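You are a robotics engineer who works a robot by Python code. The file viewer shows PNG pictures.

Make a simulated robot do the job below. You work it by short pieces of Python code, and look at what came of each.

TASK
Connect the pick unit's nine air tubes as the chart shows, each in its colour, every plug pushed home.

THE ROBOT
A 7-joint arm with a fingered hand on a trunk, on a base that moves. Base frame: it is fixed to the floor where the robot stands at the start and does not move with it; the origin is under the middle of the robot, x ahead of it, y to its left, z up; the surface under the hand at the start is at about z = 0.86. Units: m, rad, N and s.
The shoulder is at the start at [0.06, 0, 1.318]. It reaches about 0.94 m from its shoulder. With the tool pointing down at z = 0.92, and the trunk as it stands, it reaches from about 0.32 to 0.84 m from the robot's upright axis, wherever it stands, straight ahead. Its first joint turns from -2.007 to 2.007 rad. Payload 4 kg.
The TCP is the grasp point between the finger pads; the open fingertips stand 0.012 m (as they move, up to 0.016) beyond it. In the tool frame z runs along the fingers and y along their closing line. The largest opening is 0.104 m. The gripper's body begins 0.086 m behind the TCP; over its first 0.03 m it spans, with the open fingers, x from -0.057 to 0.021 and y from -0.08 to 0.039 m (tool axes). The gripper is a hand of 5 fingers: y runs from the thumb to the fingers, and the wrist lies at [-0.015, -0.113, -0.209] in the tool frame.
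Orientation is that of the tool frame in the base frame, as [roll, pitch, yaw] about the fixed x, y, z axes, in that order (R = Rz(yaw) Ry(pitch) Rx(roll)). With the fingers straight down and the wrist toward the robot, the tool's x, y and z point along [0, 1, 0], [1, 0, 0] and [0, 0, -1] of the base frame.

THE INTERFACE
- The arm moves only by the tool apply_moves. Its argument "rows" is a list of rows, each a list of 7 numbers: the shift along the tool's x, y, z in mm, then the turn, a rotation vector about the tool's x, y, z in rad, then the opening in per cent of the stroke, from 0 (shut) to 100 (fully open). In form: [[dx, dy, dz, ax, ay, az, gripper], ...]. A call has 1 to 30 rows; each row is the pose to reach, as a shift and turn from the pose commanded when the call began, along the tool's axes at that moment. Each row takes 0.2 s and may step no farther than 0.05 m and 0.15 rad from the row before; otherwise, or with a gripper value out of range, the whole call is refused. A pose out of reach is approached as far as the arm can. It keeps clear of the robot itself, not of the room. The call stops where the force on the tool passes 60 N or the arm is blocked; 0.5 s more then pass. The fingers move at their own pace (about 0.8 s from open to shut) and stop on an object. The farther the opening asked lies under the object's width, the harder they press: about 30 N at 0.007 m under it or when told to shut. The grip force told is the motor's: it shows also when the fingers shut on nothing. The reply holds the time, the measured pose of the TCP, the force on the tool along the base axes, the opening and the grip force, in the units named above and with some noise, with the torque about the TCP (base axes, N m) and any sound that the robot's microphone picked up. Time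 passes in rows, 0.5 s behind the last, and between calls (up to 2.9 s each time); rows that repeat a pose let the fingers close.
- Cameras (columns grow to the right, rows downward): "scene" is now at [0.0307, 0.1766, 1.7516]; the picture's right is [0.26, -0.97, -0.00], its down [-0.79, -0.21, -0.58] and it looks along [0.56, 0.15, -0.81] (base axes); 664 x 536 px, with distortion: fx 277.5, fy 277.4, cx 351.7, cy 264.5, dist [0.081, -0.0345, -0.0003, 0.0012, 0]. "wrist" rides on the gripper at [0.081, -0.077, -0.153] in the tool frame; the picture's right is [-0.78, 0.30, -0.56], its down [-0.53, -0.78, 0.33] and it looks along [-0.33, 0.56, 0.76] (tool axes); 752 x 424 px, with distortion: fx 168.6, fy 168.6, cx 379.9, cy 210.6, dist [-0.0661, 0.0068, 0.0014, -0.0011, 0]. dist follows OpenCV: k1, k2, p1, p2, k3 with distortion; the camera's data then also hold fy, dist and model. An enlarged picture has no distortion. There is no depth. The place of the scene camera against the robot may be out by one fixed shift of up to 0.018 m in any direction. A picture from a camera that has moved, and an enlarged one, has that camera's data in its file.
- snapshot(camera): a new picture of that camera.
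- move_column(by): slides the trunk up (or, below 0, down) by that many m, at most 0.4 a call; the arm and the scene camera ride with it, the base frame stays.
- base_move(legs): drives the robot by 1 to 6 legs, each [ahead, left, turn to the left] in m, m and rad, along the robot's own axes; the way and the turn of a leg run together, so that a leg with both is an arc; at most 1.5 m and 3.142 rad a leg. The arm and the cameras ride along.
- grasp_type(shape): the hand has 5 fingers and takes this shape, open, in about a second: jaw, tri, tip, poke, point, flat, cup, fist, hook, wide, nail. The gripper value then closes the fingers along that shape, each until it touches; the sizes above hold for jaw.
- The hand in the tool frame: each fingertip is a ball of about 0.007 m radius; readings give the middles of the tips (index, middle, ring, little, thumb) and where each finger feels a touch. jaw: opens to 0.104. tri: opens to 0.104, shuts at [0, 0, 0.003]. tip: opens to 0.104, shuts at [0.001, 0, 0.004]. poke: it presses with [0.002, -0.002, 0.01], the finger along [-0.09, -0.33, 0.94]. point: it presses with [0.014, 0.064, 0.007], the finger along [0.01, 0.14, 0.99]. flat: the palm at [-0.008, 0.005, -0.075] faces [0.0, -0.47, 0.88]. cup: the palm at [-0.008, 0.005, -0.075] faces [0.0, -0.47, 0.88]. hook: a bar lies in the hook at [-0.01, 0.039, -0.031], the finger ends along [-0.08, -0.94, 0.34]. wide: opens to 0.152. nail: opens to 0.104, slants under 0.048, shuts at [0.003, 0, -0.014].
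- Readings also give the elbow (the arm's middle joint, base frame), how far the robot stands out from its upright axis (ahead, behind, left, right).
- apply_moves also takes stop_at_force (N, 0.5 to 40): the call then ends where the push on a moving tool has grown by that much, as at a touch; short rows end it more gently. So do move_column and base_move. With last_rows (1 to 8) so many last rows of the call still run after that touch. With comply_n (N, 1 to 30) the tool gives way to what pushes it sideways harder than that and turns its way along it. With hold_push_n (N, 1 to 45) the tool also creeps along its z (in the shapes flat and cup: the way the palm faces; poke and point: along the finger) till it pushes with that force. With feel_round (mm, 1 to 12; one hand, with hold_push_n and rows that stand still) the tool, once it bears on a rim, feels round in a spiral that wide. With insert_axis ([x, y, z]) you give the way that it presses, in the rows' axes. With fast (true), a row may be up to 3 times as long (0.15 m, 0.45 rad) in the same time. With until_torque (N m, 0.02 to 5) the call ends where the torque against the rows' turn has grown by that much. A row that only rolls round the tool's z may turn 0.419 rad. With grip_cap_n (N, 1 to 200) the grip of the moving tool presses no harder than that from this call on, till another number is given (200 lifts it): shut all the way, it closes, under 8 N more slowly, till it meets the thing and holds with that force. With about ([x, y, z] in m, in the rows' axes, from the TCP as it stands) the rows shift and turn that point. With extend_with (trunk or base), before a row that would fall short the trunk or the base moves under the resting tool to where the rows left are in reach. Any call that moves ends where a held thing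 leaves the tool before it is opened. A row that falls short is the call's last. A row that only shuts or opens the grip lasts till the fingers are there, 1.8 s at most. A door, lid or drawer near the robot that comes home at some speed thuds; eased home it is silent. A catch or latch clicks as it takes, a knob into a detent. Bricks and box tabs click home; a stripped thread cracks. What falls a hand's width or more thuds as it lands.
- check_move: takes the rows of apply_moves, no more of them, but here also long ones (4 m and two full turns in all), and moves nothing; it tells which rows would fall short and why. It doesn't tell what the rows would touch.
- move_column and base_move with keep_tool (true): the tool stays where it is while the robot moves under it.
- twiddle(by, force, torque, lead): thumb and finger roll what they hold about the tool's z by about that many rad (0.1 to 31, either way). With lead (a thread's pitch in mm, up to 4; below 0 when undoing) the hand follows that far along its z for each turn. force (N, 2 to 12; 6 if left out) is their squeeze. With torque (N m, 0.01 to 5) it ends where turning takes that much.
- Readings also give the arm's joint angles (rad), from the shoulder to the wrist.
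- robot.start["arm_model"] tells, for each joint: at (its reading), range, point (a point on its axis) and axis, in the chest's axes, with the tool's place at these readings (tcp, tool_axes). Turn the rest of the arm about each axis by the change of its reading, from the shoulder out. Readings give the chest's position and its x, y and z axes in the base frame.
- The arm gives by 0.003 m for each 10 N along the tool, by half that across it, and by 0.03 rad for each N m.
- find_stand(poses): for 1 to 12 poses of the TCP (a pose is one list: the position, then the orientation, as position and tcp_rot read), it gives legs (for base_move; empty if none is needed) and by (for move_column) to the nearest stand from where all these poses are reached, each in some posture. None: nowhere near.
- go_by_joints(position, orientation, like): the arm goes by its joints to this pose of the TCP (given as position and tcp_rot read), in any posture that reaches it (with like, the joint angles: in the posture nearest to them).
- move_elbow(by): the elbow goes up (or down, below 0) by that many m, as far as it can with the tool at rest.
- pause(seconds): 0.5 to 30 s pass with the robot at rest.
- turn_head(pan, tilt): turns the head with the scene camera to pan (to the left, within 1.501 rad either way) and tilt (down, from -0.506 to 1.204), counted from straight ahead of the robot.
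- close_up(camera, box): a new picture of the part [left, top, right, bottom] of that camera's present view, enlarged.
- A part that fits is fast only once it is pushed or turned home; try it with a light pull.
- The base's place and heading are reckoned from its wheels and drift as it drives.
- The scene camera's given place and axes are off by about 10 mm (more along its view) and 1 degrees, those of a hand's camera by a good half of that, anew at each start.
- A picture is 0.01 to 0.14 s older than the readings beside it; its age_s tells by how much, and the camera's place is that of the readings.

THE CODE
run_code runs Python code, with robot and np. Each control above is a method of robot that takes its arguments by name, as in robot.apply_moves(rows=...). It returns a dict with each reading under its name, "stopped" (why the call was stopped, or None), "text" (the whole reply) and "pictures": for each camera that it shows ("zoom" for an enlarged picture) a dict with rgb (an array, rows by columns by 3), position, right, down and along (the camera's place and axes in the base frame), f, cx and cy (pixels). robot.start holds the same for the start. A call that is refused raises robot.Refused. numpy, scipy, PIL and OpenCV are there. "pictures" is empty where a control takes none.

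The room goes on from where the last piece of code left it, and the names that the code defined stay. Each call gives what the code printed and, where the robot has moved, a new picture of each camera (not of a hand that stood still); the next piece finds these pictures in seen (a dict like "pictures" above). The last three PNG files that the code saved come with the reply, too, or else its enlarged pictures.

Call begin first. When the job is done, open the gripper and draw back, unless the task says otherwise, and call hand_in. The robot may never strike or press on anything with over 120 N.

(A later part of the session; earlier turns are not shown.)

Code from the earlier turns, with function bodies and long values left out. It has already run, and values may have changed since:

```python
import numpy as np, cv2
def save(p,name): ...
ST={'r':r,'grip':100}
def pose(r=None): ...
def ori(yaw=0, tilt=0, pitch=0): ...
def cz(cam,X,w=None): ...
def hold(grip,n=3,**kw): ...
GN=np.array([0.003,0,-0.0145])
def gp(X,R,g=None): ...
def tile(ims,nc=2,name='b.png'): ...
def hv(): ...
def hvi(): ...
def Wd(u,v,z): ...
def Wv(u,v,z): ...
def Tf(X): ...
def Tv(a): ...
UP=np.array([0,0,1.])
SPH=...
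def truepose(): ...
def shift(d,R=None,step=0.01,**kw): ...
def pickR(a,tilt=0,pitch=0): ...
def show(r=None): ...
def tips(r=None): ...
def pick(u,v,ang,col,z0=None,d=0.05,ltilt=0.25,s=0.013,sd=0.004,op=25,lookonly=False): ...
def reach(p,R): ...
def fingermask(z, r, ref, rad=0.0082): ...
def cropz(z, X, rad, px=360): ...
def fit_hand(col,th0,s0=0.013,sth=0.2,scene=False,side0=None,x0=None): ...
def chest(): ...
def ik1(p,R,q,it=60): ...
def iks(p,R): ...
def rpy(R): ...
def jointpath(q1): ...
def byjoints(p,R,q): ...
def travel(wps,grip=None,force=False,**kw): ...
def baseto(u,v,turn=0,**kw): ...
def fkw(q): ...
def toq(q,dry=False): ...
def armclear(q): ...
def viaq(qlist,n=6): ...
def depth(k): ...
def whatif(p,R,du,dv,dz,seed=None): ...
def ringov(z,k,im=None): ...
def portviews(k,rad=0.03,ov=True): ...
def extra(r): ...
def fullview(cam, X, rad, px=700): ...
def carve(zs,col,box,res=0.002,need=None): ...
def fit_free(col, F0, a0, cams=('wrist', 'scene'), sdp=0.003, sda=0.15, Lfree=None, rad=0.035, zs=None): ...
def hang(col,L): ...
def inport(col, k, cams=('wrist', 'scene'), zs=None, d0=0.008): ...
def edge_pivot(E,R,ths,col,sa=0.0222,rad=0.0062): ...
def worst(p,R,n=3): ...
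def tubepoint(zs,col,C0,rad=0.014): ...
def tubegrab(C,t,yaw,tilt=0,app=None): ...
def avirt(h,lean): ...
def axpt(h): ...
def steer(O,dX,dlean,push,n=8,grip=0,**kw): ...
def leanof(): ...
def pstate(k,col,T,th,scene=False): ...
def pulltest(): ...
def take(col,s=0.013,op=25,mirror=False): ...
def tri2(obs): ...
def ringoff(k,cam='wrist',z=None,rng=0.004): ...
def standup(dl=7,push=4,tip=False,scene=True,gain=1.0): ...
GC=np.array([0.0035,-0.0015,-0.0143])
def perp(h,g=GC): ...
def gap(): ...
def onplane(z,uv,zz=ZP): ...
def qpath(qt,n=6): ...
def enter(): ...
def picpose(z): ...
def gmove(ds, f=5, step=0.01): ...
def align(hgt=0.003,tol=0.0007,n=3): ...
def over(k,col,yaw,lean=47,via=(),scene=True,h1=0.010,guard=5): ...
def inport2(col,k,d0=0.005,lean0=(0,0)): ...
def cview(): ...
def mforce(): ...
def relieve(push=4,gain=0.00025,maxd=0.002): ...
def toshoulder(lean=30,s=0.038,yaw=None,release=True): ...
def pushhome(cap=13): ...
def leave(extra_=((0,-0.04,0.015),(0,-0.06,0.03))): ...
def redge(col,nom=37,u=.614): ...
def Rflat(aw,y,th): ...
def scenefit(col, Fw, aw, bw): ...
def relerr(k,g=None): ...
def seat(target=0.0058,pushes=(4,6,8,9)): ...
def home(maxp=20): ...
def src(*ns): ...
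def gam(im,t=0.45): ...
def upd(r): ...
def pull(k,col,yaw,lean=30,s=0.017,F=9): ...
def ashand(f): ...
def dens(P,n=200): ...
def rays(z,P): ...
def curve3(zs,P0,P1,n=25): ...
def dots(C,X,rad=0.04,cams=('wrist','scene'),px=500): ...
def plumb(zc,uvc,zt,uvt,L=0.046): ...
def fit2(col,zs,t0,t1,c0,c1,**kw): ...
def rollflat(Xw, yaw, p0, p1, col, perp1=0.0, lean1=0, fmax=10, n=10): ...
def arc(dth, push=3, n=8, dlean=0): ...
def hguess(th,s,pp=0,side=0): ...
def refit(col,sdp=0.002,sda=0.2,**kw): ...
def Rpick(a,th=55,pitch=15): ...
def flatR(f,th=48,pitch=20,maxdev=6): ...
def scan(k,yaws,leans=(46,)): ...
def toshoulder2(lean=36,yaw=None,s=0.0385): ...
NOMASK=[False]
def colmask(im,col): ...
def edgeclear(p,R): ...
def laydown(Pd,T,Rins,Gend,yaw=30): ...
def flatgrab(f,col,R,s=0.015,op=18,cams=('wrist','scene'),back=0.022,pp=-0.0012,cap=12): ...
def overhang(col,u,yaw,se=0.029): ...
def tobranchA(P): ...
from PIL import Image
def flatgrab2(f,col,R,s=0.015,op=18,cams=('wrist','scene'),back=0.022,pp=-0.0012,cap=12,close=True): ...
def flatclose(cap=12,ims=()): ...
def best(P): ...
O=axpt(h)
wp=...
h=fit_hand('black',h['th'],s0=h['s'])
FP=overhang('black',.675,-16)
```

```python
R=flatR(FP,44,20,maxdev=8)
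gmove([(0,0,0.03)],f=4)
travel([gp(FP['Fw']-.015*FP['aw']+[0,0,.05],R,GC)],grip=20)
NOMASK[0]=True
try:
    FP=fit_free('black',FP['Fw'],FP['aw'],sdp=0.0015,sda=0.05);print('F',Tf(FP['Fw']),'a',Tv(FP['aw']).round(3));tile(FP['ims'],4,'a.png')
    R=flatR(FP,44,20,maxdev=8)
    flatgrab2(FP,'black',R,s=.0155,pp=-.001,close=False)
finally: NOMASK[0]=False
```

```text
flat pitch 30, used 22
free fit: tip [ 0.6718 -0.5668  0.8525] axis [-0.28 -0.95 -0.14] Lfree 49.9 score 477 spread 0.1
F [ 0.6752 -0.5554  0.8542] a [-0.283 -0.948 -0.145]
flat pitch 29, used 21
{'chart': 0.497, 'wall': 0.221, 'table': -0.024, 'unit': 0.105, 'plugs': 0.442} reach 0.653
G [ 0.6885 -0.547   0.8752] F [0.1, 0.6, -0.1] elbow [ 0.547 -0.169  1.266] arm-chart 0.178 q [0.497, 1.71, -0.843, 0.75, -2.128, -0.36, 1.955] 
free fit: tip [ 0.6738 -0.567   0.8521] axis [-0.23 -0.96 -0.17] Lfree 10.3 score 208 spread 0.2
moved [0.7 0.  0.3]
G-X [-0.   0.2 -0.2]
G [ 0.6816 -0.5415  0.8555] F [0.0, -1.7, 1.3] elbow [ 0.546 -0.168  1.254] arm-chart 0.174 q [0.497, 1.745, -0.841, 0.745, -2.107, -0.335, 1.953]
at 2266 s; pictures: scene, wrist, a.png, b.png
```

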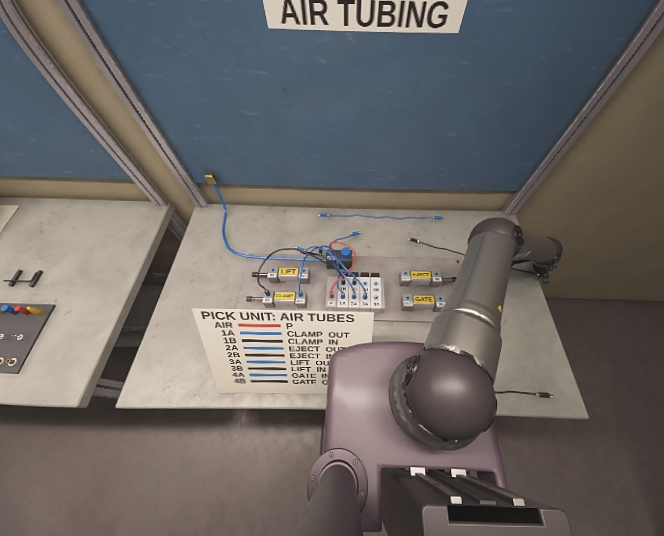

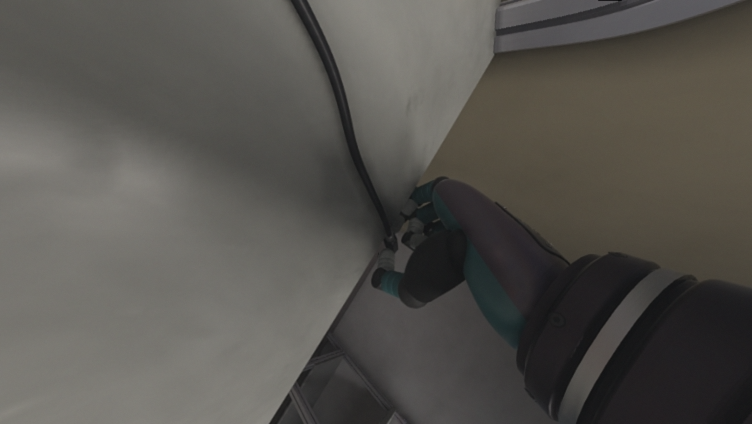

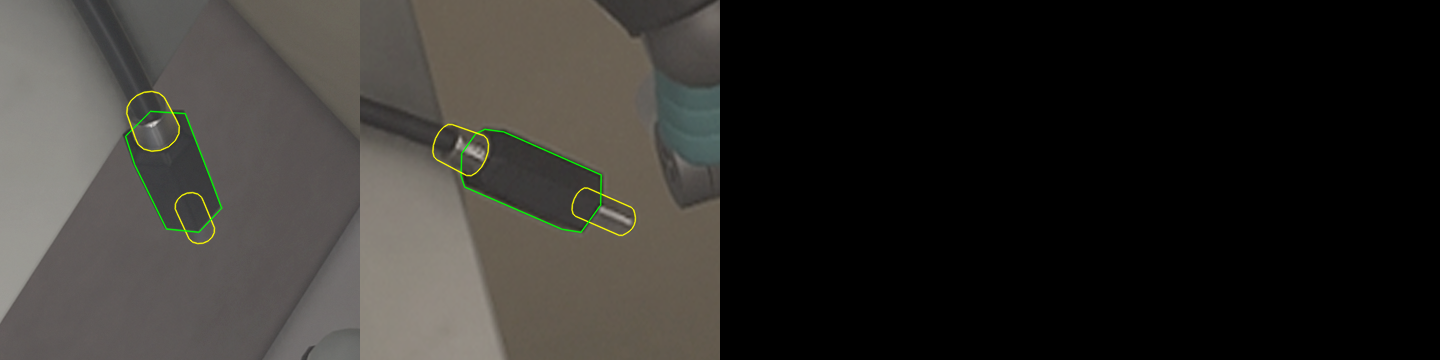

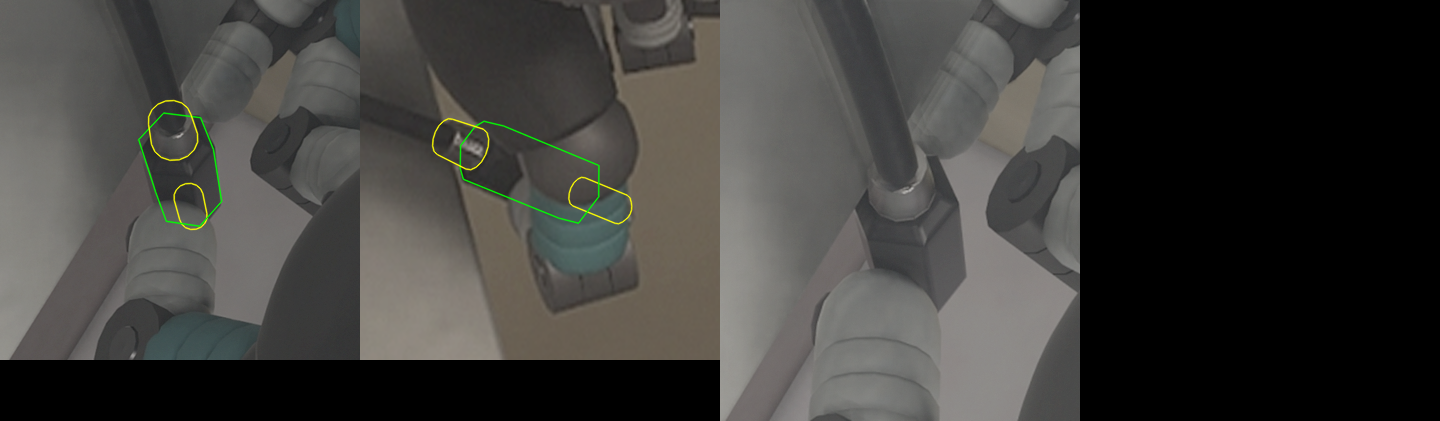

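```python
NOMASK[0]=True
try:
    h=flatclose(12);print(gap())
    shift(Wv(0,-0.002,0.012),step=0.004,stop_at_force=4)
    hold(0,3,grip_cap_n=16);tips()
    h=fit_hand('black',h['th'],s0=h['s'],scene=True);ST['h']=h;print(np.round(perp(h),4),gap());tile(h['ims']+[hvi()],4,'a.png')
finally: NOMASK[0]=False
```

```text
w 0.0082 gf 7.7 F [0.3, -1.0, 0.7] i [2.5, 11.8, -14.0] t [2.0, -12.2, -16.6] touch [1.6, 5.5, -11.0] [2.6, -7.2, -14.4] 
w 0.0079 gf 11.8 F [1.9, -2.1, 1.2] i [3.7, 11.2, -14.3] t [2.1, -11.6, -15.8] touch [0.3, 5.4, -10.3] [1.1, -6.7, -11.8] 
hand fit: s 14.6 theta 40.9 side -0.8 roll 12.7 off [-0.7  0.2 -0.6] tip [-15.3  -0.4   4.4] score 195 spread 0.5mm [-0.1  0.1]
[-0.0019  0.0144  0.0015]
22.905239575258758
w 0.0068 gf 7.7 F [0.3, 0.3, -0.6] i [3.4, 9.9, -13.2] t [3.3, -13.1, -14.8] touch [0.8, 4.7, -11.1] [2.4, -7.2, -12.8] 
hand fit: s 12.4 theta 43.0 side -2.2 roll 3.5 off [-1.2  0.3 -1.1] tip [-14.6  -2.2   2.7] score 282 spread 0.5mm [-0.3 -0.3]
[-0.0016  0.0127  0.0002] 23.05580187284754
at 2271 s; pictures: scene, wrist, b.png, a.png
```

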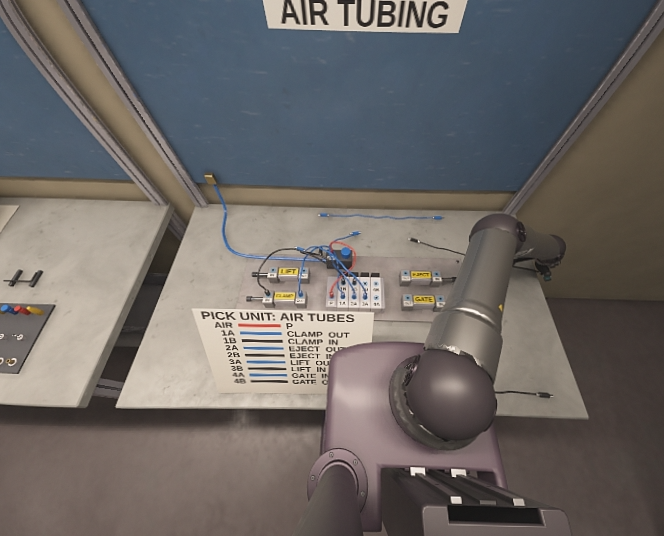

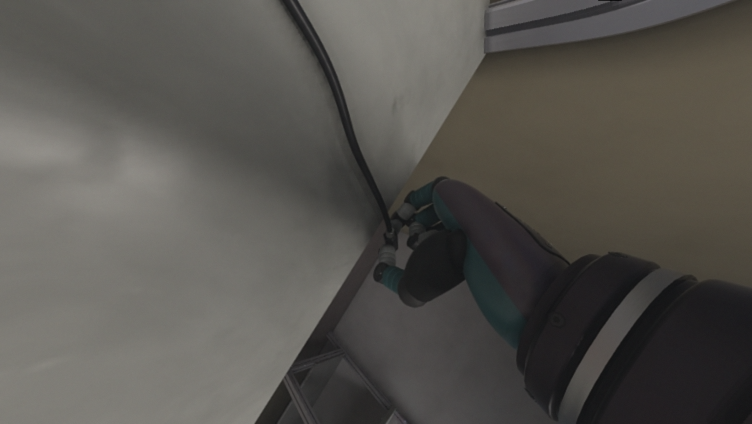

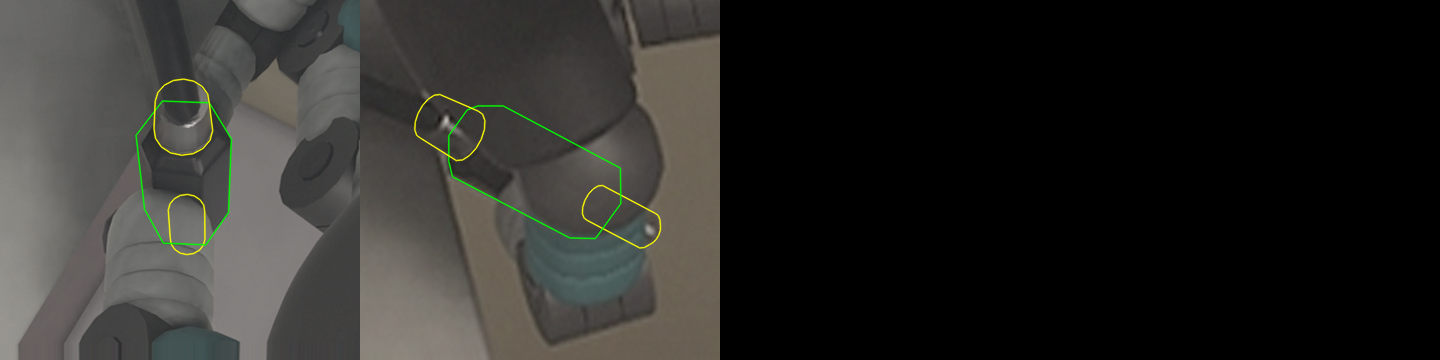

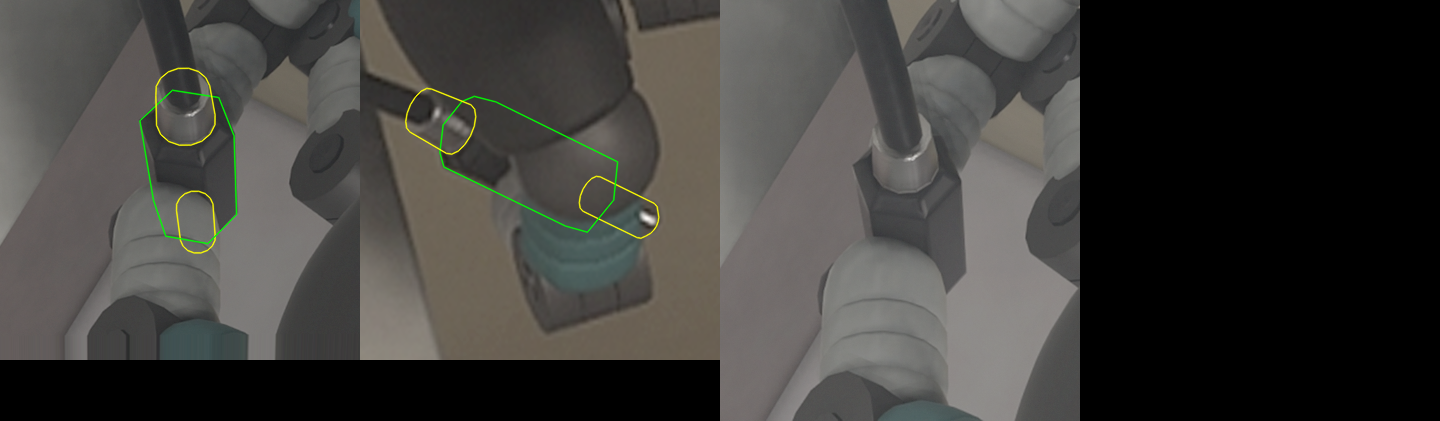

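```python
G=[]
for i in range(3):
    r=hold(0,2);G.append((gap(),r['gripper_width']*1000,r['grip_force']));tips()
print(np.mean(G,0))
z=hv();im=z['rgb'].astype(float);c=im[60:360,230:510];c=np.clip((c-c.min())/(np.percentile(c,97)-c.min()),0,1)**0.7*255
save(np.array(Image.fromarray(c.astype(np.uint8)).resize((840,900),Image.LANCZOS)),'a.png')
```

```text
w 0.0068 gf 7.0 F [-0.3, 0.3, -1.3] i [3.4, 9.9, -13.2] t [2.7, -11.5, -14.8] touch [0.6, 4.8, -11.6] [1.8, -7.0, -12.8] 
w 0.0068 gf 7.0 F [-0.1, 0.1, 0.1] i [3.4, 9.9, -13.2] t [2.7, -11.5, -14.8] touch [0.9, 4.9, -10.9] [2.6, -6.6, -13.6] 
w 0.0068 gf 7.2 F [-0.1, 0.3, 0.3] i [3.4, 9.9, -13.2] t [2.7, -11.5, -14.8] touch [0.6, 5.5, -10.9] [2.9, -6.3, -13.4] 
[21.4711  6.8     7.0667]
at 2272 s; pictures: scene, wrist, a.png
```

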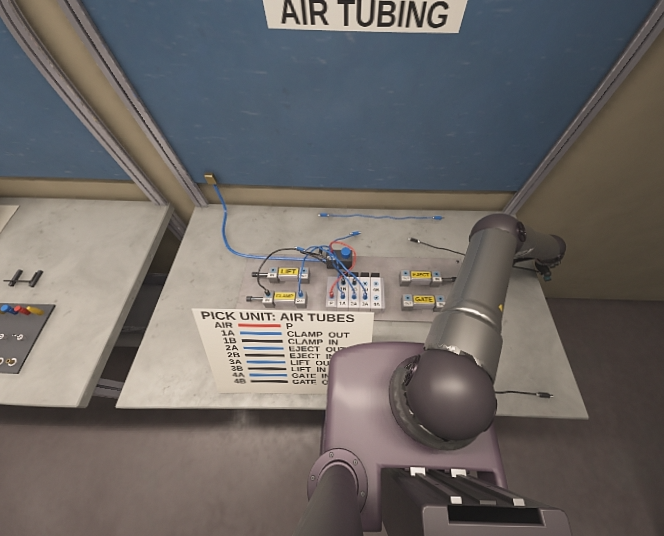

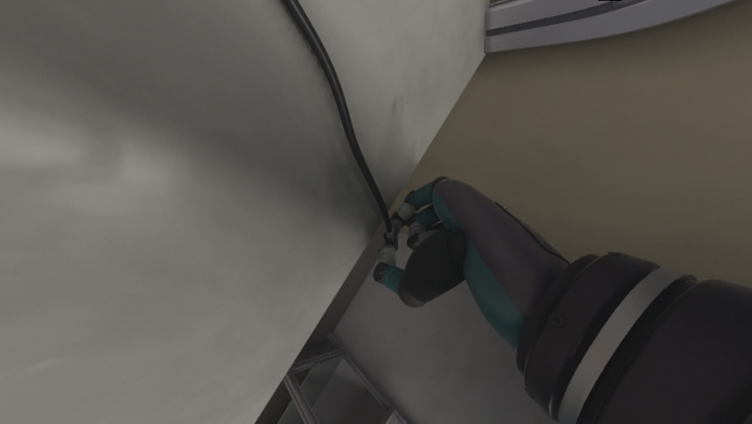

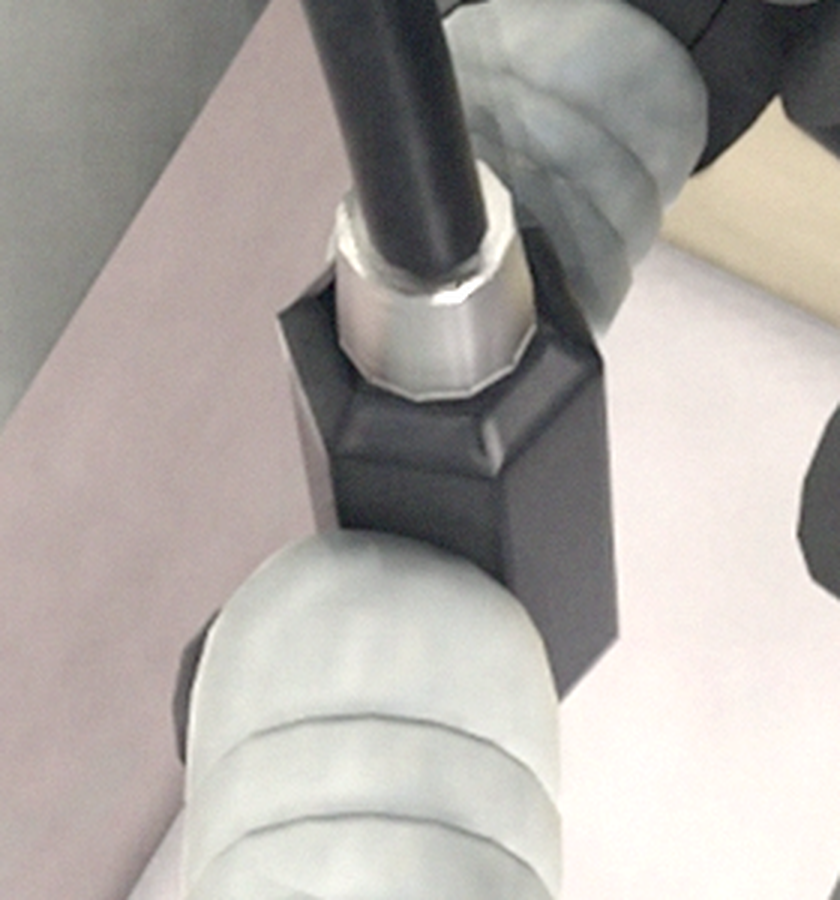

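```python
r=hold(0,4,grip_cap_n=18);tips();print(gap(),extra(r))
r=hold(0,3);tips()
tile([hvi()],4)
```

```text
w 0.0067 gf 8.4 F [0.2, 0.5, 0.1] i [5.4, 9.3, -12.7] t [2.7, -11.5, -14.8] touch [3.9, 4.7, -10.1] [3.0, -7.2, -13.7] 
21.079373804740975 []
w 0.0067 gf 8.3 F [0.4, -0.4, -0.2] i [5.4, 9.3, -12.7] t [2.7, -11.5, -14.8] touch [2.6, 5.5, -10.4] [3.0, -6.7, -14.5]
at 2274 s; pictures: scene, wrist, b.png
```

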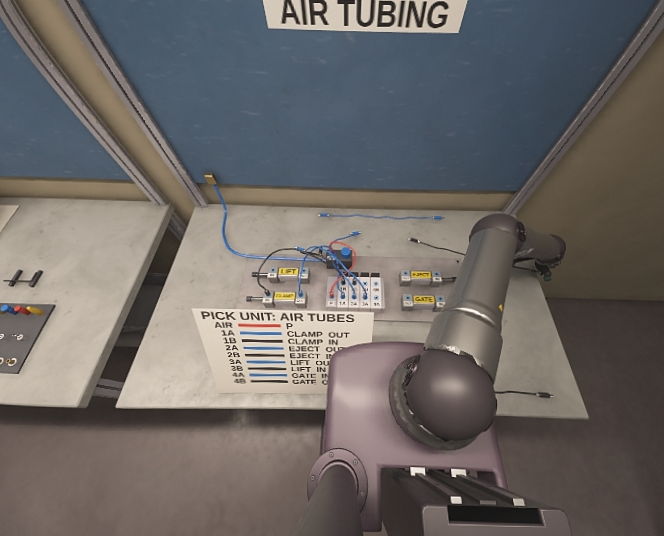

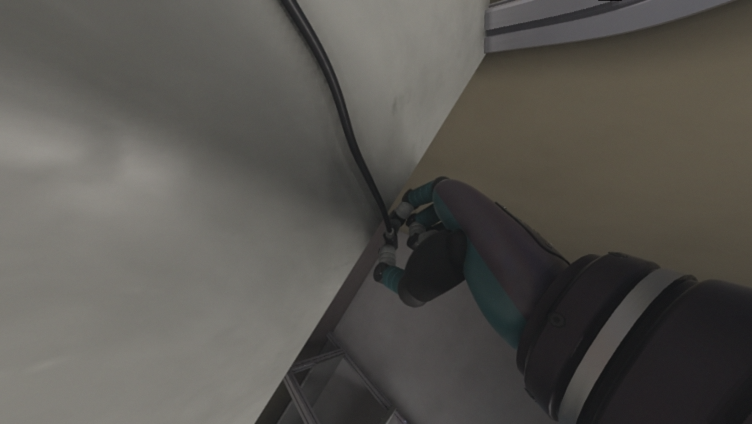

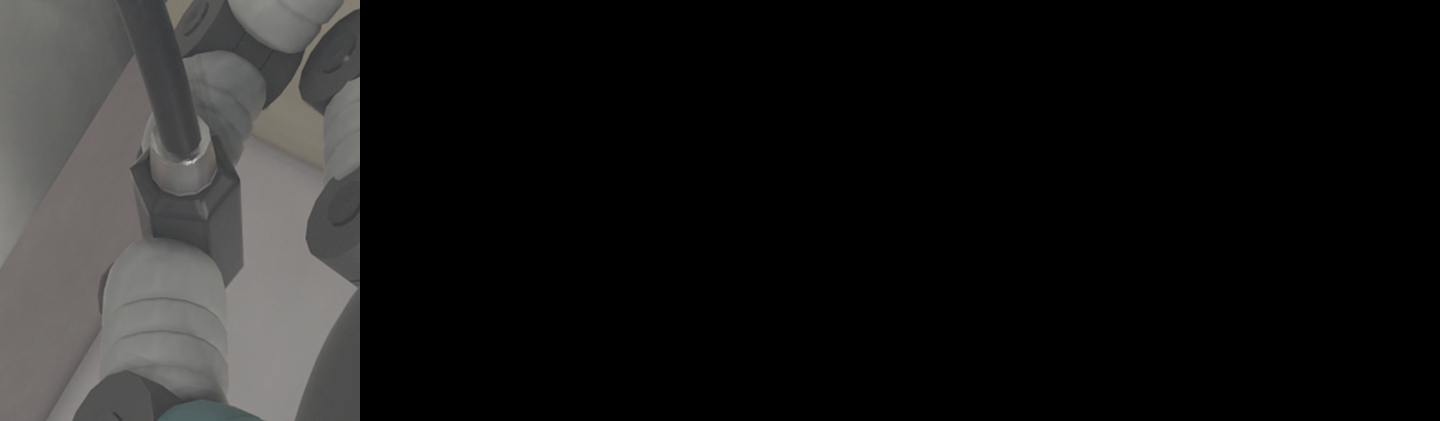

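```python
pt,Rt=truepose();h=ST['h'];aw=Rt@h['a']
r=shift(Wv(-0.0005,-0.002,-0.012),step=0.002,stop_at_force=1.5);print((r['stopped'] or '')[:20])
pt,Rt=truepose();Fw,aw=pt+Rt@h['F'],Rt@h['a'];print(Tf(Fw),Tv(aw))
hold(22,4)
n=Rt@np.array([0,0,1.]);n-=aw*(n@aw);n/=np.linalg.norm(n)
shift(-0.02*n,step=0.006,stop_at_force=3);shift(np.array([0,0,0.022]),step=0.01)
NOMASK[0]=True
try: FP=fit_free('black',Fw,aw,sdp=0.002,sda=0.08)
finally: NOMASK[0]=False
print('F',Tf(FP['Fw']),'a',Tv(FP['aw']).round(3));R=flatR(FP,44,28,maxdev=5);X=FP['Fw']-.015*FP['aw'];print(edgeclear(*gp(X,R,GC)),'reach %.3f'%reach(*gp(X,R,GC)))
def enh(im,p=97,g=0.7):
    c=im.astype(float);return (np.clip((c-c.min())/(np.percentile(c,p)-c.min()),0,1)**g*255).astype(np.uint8)
tile([enh(i) for i in FP['ims']]+[enh(cropz(cz('wrist',FP['Fw']-.012*FP['aw']),FP['Fw']-.012*FP['aw'],0.025)['rgb'])],4)
```

```text
stopped in row 7: th
[ 0.6761 -0.5556  0.8567] [-0.3262 -0.9336 -0.148 ]
free fit: tip [ 0.6748 -0.5679  0.8534] axis [-0.28 -0.95 -0.16] Lfree 40.9 score 312 spread 1.0
F [ 0.6781 -0.5565  0.8553] a [-0.276 -0.948 -0.158]
flat pitch 24, used 28
[(4, 0.0014), (3, 0.0069)] reach 0.669
at 2280 s; pictures: scene, wrist, b.png
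```

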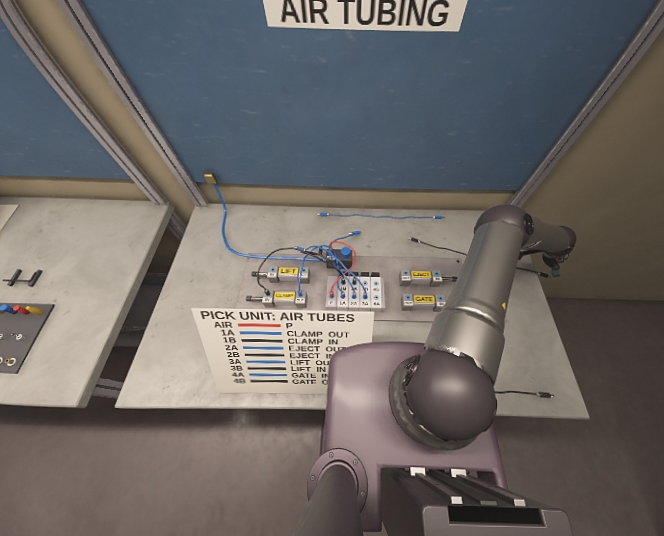

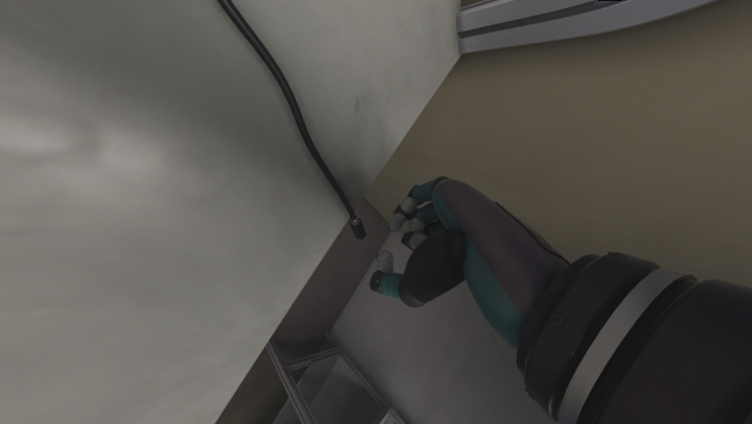

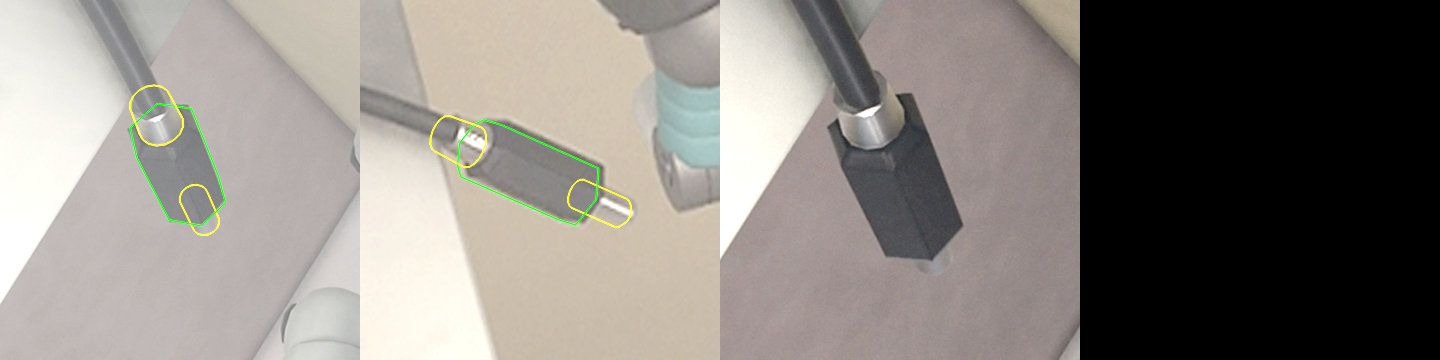

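```python
z=cz('wrist',FP['Fw']-.012*FP['aw']);a=FP['aw'];y0=np.cross(UP,a);y0/=np.linalg.norm(y0);up=np.cross(a,y0);d=z['position']-FP['Fw']
print('cam elevation about axis',np.degrees(np.arctan2(d@up,-d@y0)))
for th,p in ((44,28),(44,22),(47,28),(48,25)):
    R=flatR(FP,th,p,maxdev=10);X=FP['Fw']-.014*FP['aw'];print(th,p,edgeclear(*gp(X,R,GC)),'reach %.3f'%reach(*gp(X,R,GC)))
print(np.round(SPH[:8]*1000,1),GC,GN)
```

```text
cam elevation about axis 63.321401533315026
flat pitch 24, used 28
44 28 [(4, 0.0013), (3, 0.0078)] reach 0.670
flat pitch 24, used 22
44 22 [(4, 0.0065), (3, 0.0089)] reach 0.656
flat pitch 24, used 28
47 28 [(4, 0.0031), (3, 0.0089)] reach 0.675
flat pitch 24, used 25
48 25 [(4, 0.0063), (3, 0.0097)] reach 0.669
[[  3.   18.  -13.7   7.5]
 [  2.  -18.  -15.    8. ]
 [  4.   35.  -16.    7.5]
 [  6.   50.  -38.    8.5]
 [  8.   40.  -62.    9. ]
 [ 10.   30.  -86.   11. ]
 [  2.  -43.  -20.    9. ]
 [  2.  -50.  -56.   12. ]] [ 0.0035 -0.0015 -0.0143] [ 0.003   0.     -0.0145]
at 2280 s; pictures: 4774_zoom.png
```

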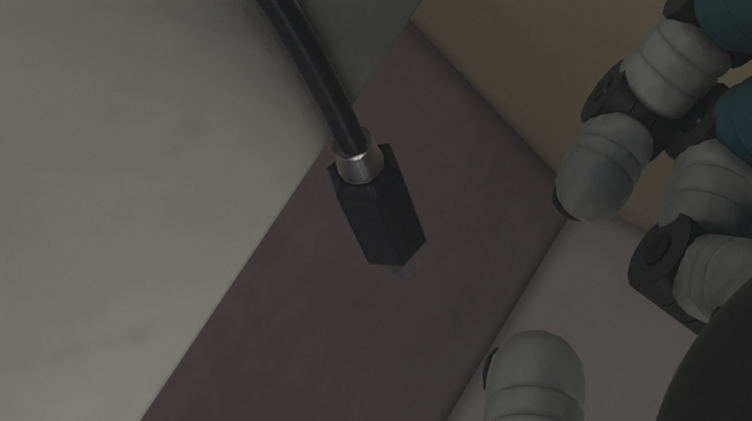

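```python
R=flatR(FP,47,23,maxdev=5)
FP['Fw']=FP['Fw']+0.001*FP['aw']
NOMASK[0]=True
try:
    flatgrab2(FP,'black',R,s=.015,pp=-.0005,close=False,op=16)
    print(Tv(mforce()))
finally: NOMASK[0]=False
save(enh(hvi()),'a.png')
```

```text
flat pitch 24, used 23
{'chart': 0.504, 'wall': 0.218, 'table': -0.023, 'unit': 0.12, 'plugs': 0.452} reach 0.662
G [ 0.6901 -0.5486  0.8756] F [0.8, -0.3, 0.5] elbow [ 0.541 -0.181  1.26 ] arm-chart 0.179 q [0.538, 1.719, -0.864, 0.667, -2.161, -0.476, 2.014] 
free fit: tip [ 0.6752 -0.5698  0.853 ] axis [-0.29 -0.94 -0.16] Lfree 12.3 score 325 spread 2.4
moved [ 1.  -1.1 -0.2]
G-X [0.6 0.6 1.3]
G [ 0.6865 -0.5438  0.8586] F [0.0, 0.1, 0.1] elbow [ 0.539 -0.181  1.249] arm-chart 0.176 q [0.541, 1.749, -0.862, 0.658, -2.147, -0.456, 2.011] 
[0.0514 0.0858 0.1   ]
at 2286 s; pictures: scene, wrist, b.png, a.png
```

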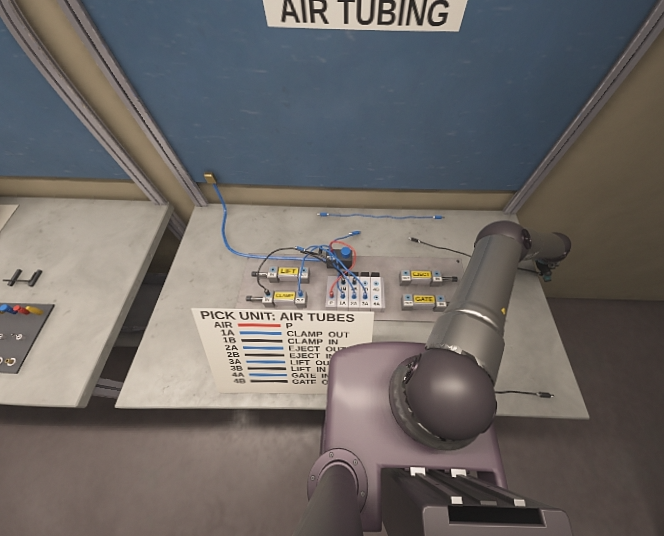

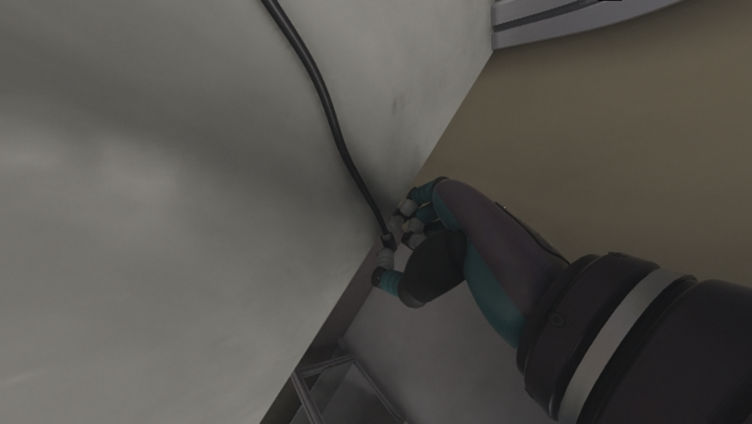

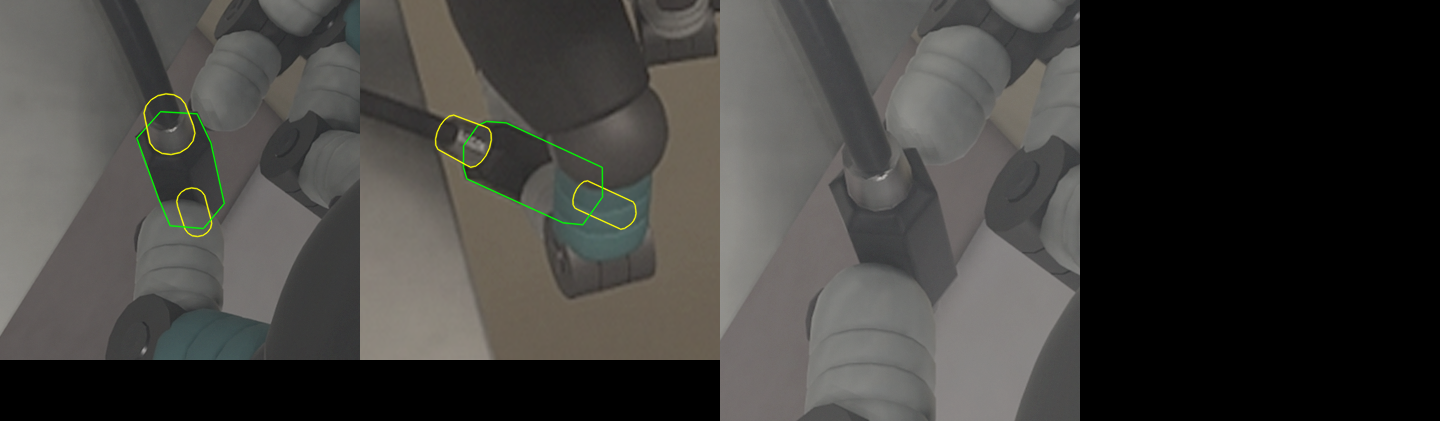

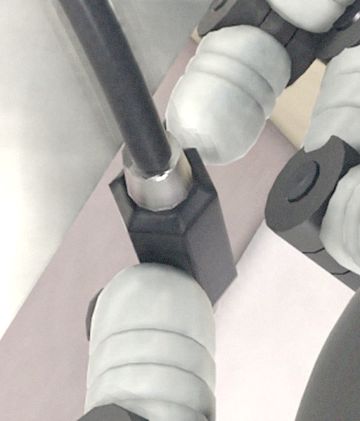

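```python
pt,Rt=truepose();aw=FP['aw'];n=Rt@np.array([0,0,1.]);n-=aw*(n@aw);n/=np.linalg.norm(n)
shift(0.001*n-0.001*aw,step=0.002)
NOMASK[0]=True
try:
    h=flatclose(12);print(gap())
    hold(0,3,grip_cap_n=17);tips()
    shift(Wv(0,-0.001,0.012),step=0.004,stop_at_force=4);tips()
    h=fit_hand('black',h['th'],s0=h['s'],scene=True);ST['h']=h;print(np.round(perp(h),4),gap());tile([enh(i) for i in h['ims']+[hvi()]],4,'a.png')
finally: NOMASK[0]=False
```

```text
w 0.008 gf 7.8 F [-0.3, 0.1, 0.3] i [3.0, 9.5, -13.0] t [2.5, -13.8, -15.8] touch [1.5, 5.1, -11.4] [1.8, -6.5, -13.0] 
w 0.0075 gf 12.3 F [0.1, 0.3, 0.8] i [3.8, 10.0, -13.2] t [2.8, -12.6, -14.7] touch [1.5, 4.6, -10.5] [2.2, -7.0, -12.2] 
hand fit: s 14.3 theta 46.5 side 0.7 roll 7.0 off [-0.2  0.6 -0.2] tip [-16.   -0.4   3.9] score 278 spread 1.0mm [-1.7 -0.2]
[-0.0002  0.0147  0.0008]
22.67178863698231
w 0.0069 gf 17.0 F [-0.2, 0.4, -0.2] i [2.6, 10.6, -13.1] t [3.1, -12.0, -15.5] touch [0.2, 4.8, -9.7] [0.8, -6.8, -11.6] 
w 0.0068 gf 17.3 F [-0.2, -0.6, 0.7] i [2.6, 10.6, -13.1] t [3.1, -12.0, -15.5] touch [-0.2, 5.4, -9.0] [-0.2, -7.2, -11.6] 
hand fit: s 14.7 theta 47.8 side -0.5 roll 4.7 off [0.3 0.2 0.4] tip [-16.6  -0.8   4. ] score 322 spread 0.1mm [-0.4 -0.5]
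[0.0001 0.0152 0.001 ] 22.73257574495244
at 2291 s; pictures: scene, wrist, b.png, a.png
```

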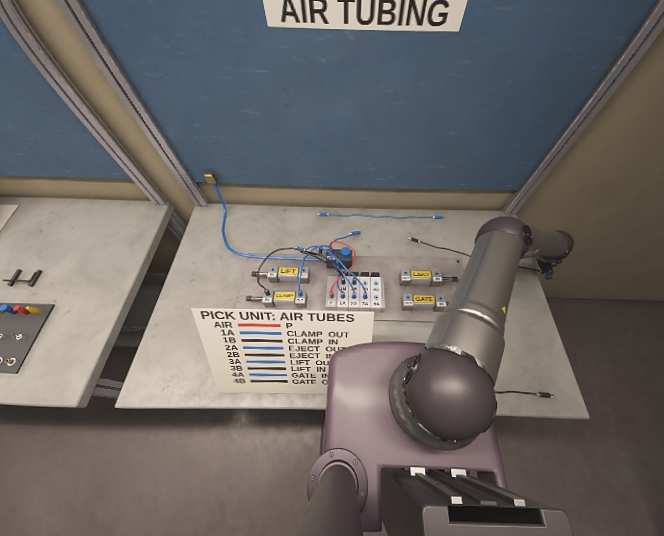

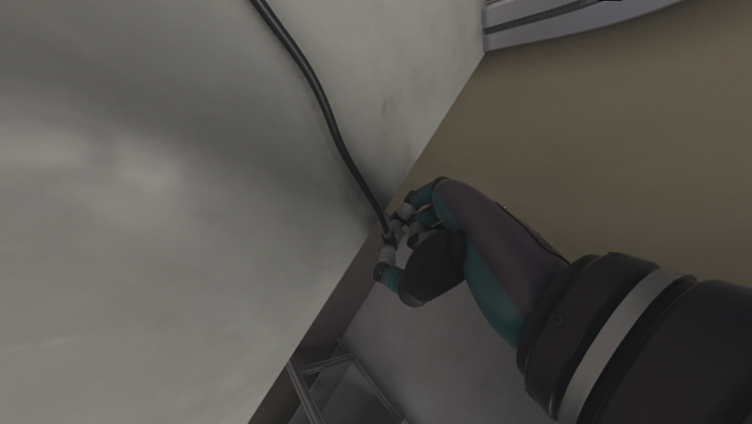

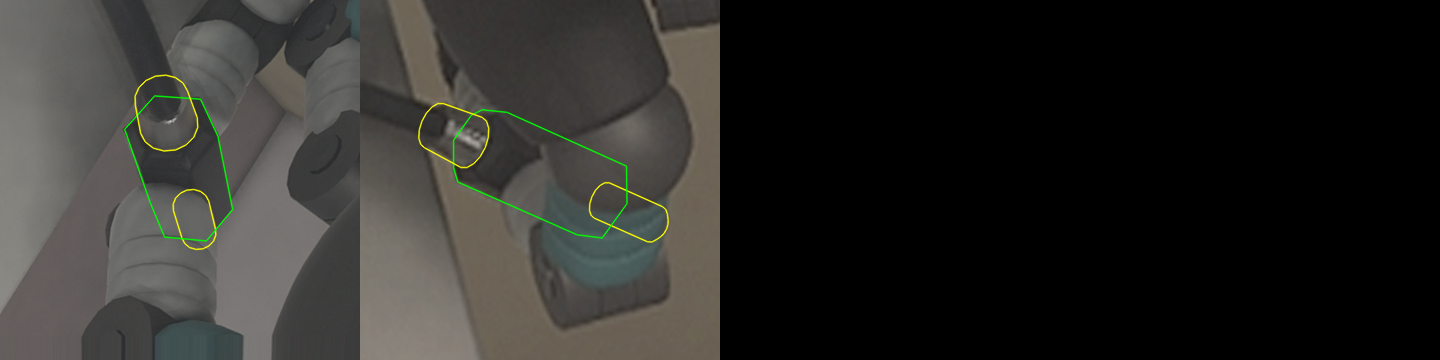

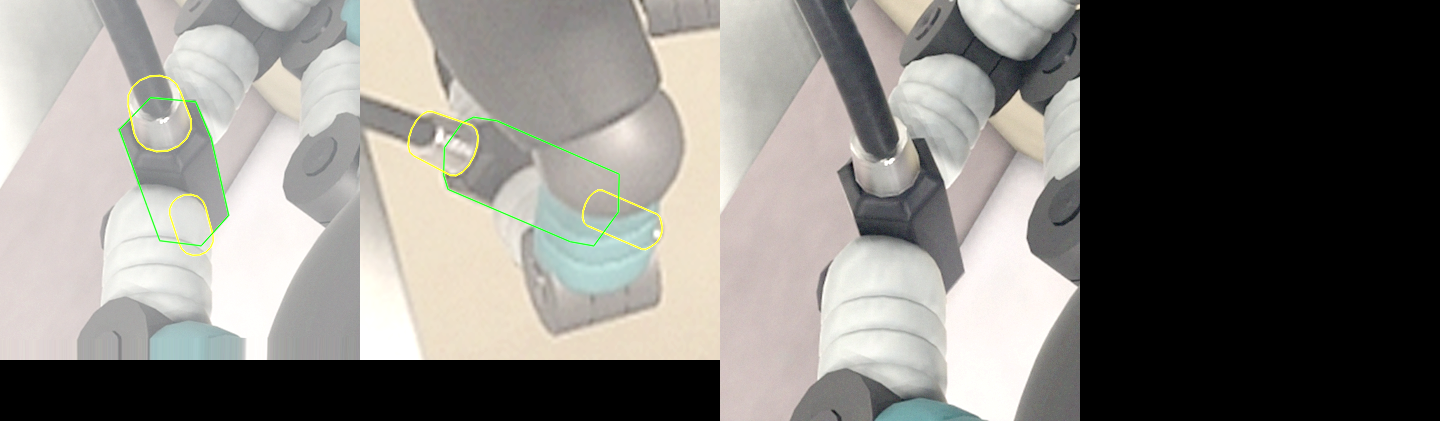

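```python
R0=pose()[1];Rh=ori(np.radians(10),np.radians(-25),np.radians(10))
wp=[gp(Wd(.70,-.50,.93),R0),gp(Wd(.75,-.40,1.08),Rh),gp(Wd(.82,-.27,1.25),Rh),gp(Wd(.85,-.2,1.37),Rh)]
print([round(reach(*p),3) for p in wp])
travel(wp,step=0.025,stop_at_force=4);tips();show()
upd(robot.pause(seconds=2))
h=fit_hand('black',ST['h']['th'],s0=ST['h']['s']);ST['h']=h;print(np.round(perp(h),4));tile([h['im']],4)
```

```text
[np.float64(0.62), np.float64(0.538), np.float64(0.548), np.float64(0.594)]
w 0.0065 gf 17.3 F [0.4, 0.5, 1.2] i [5.0, 9.8, -13.2] t [4.5, -12.9, -14.4] touch [2.9, 4.8, -10.0] [3.9, -7.1, -10.3] 
G [ 0.8484 -0.2035  1.3717] F [0.4, 0.5, 1.2] elbow [0.469 0.054 1.574] arm-chart 0.225 q [-0.246, 0.726, -0.984, 1.122, -2.492, -0.934, 2.232] 
hand fit: s 13.7 theta 51.0 side -2.4 roll 1.3 off [0. 0. 0.] tip [-15.2  -2.6   2.4] score 394 spread 0.2mm 
[ 0.0012  0.0131 -0.0001]
at 2321 s; pictures: scene, wrist, b.png
```

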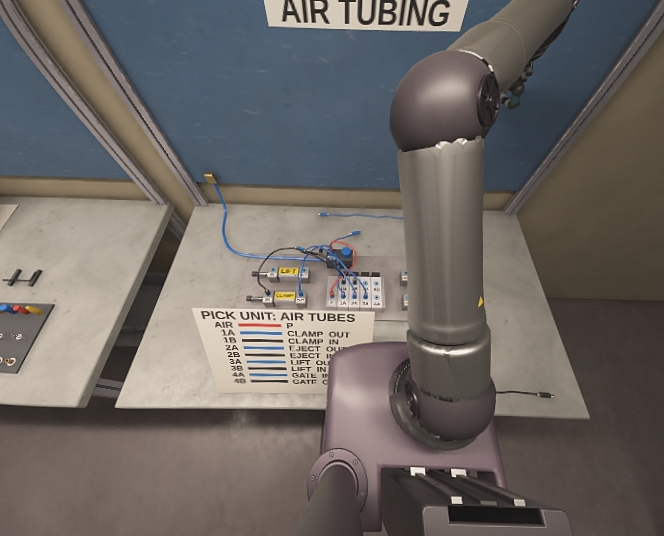

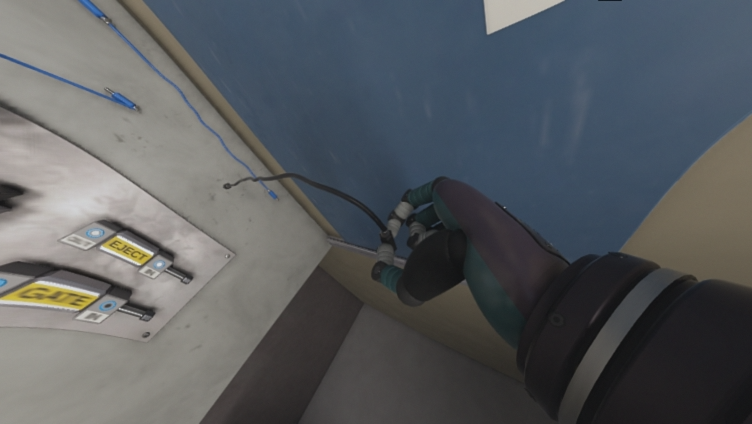

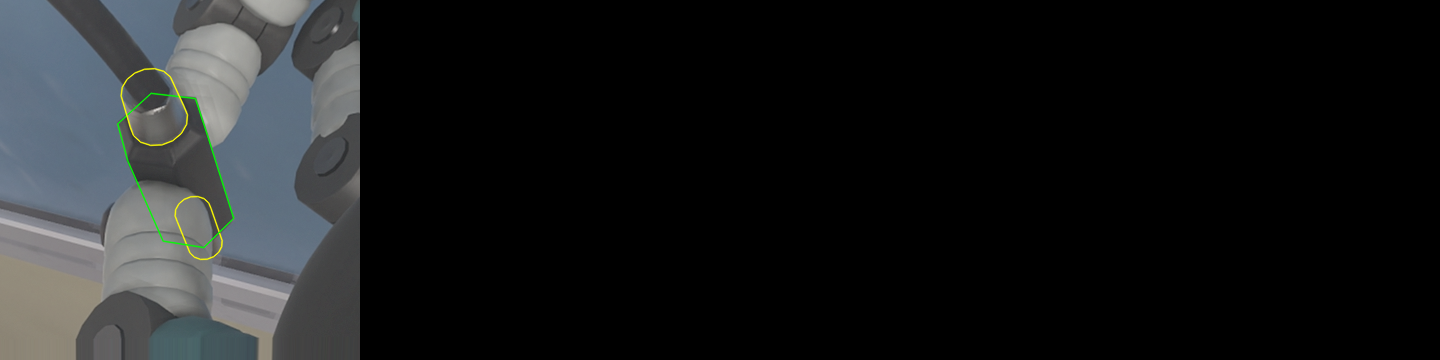

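```python
Rh=ori(np.radians(5),np.radians(-20),np.radians(10))
travel([gp(Wd(.87,-.10,1.38),Rh),gp(Wd(.875,0.0,1.38),Rh)],step=0.02,stop_at_force=4);tips();show();upd(robot.pause(seconds=2))
Xg=Wd(.87,.08,.95)
zs=[fullview('scene',Xg,0.13),fullview('wrist',Xg,0.13)];tile([z['rgb'] for z in zs],2)
```

```text
w 0.0062 gf 16.8 F [-1.0, 0.0, -0.1] i [5.0, 9.8, -13.2] t [3.5, -12.8, -15.2] touch [1.9, 5.3, -10.1] [2.7, -7.0, -9.4] 
G [ 0.8748 -0.0003  1.3795] F [-1.0, 0.0, -0.1] elbow [0.462 0.159 1.533] arm-chart 0.223 q [-0.628, 0.888, -1.272, 1.0, -2.403, -1.15, 2.667]
at 2333 s; pictures: scene, wrist, b.png
```

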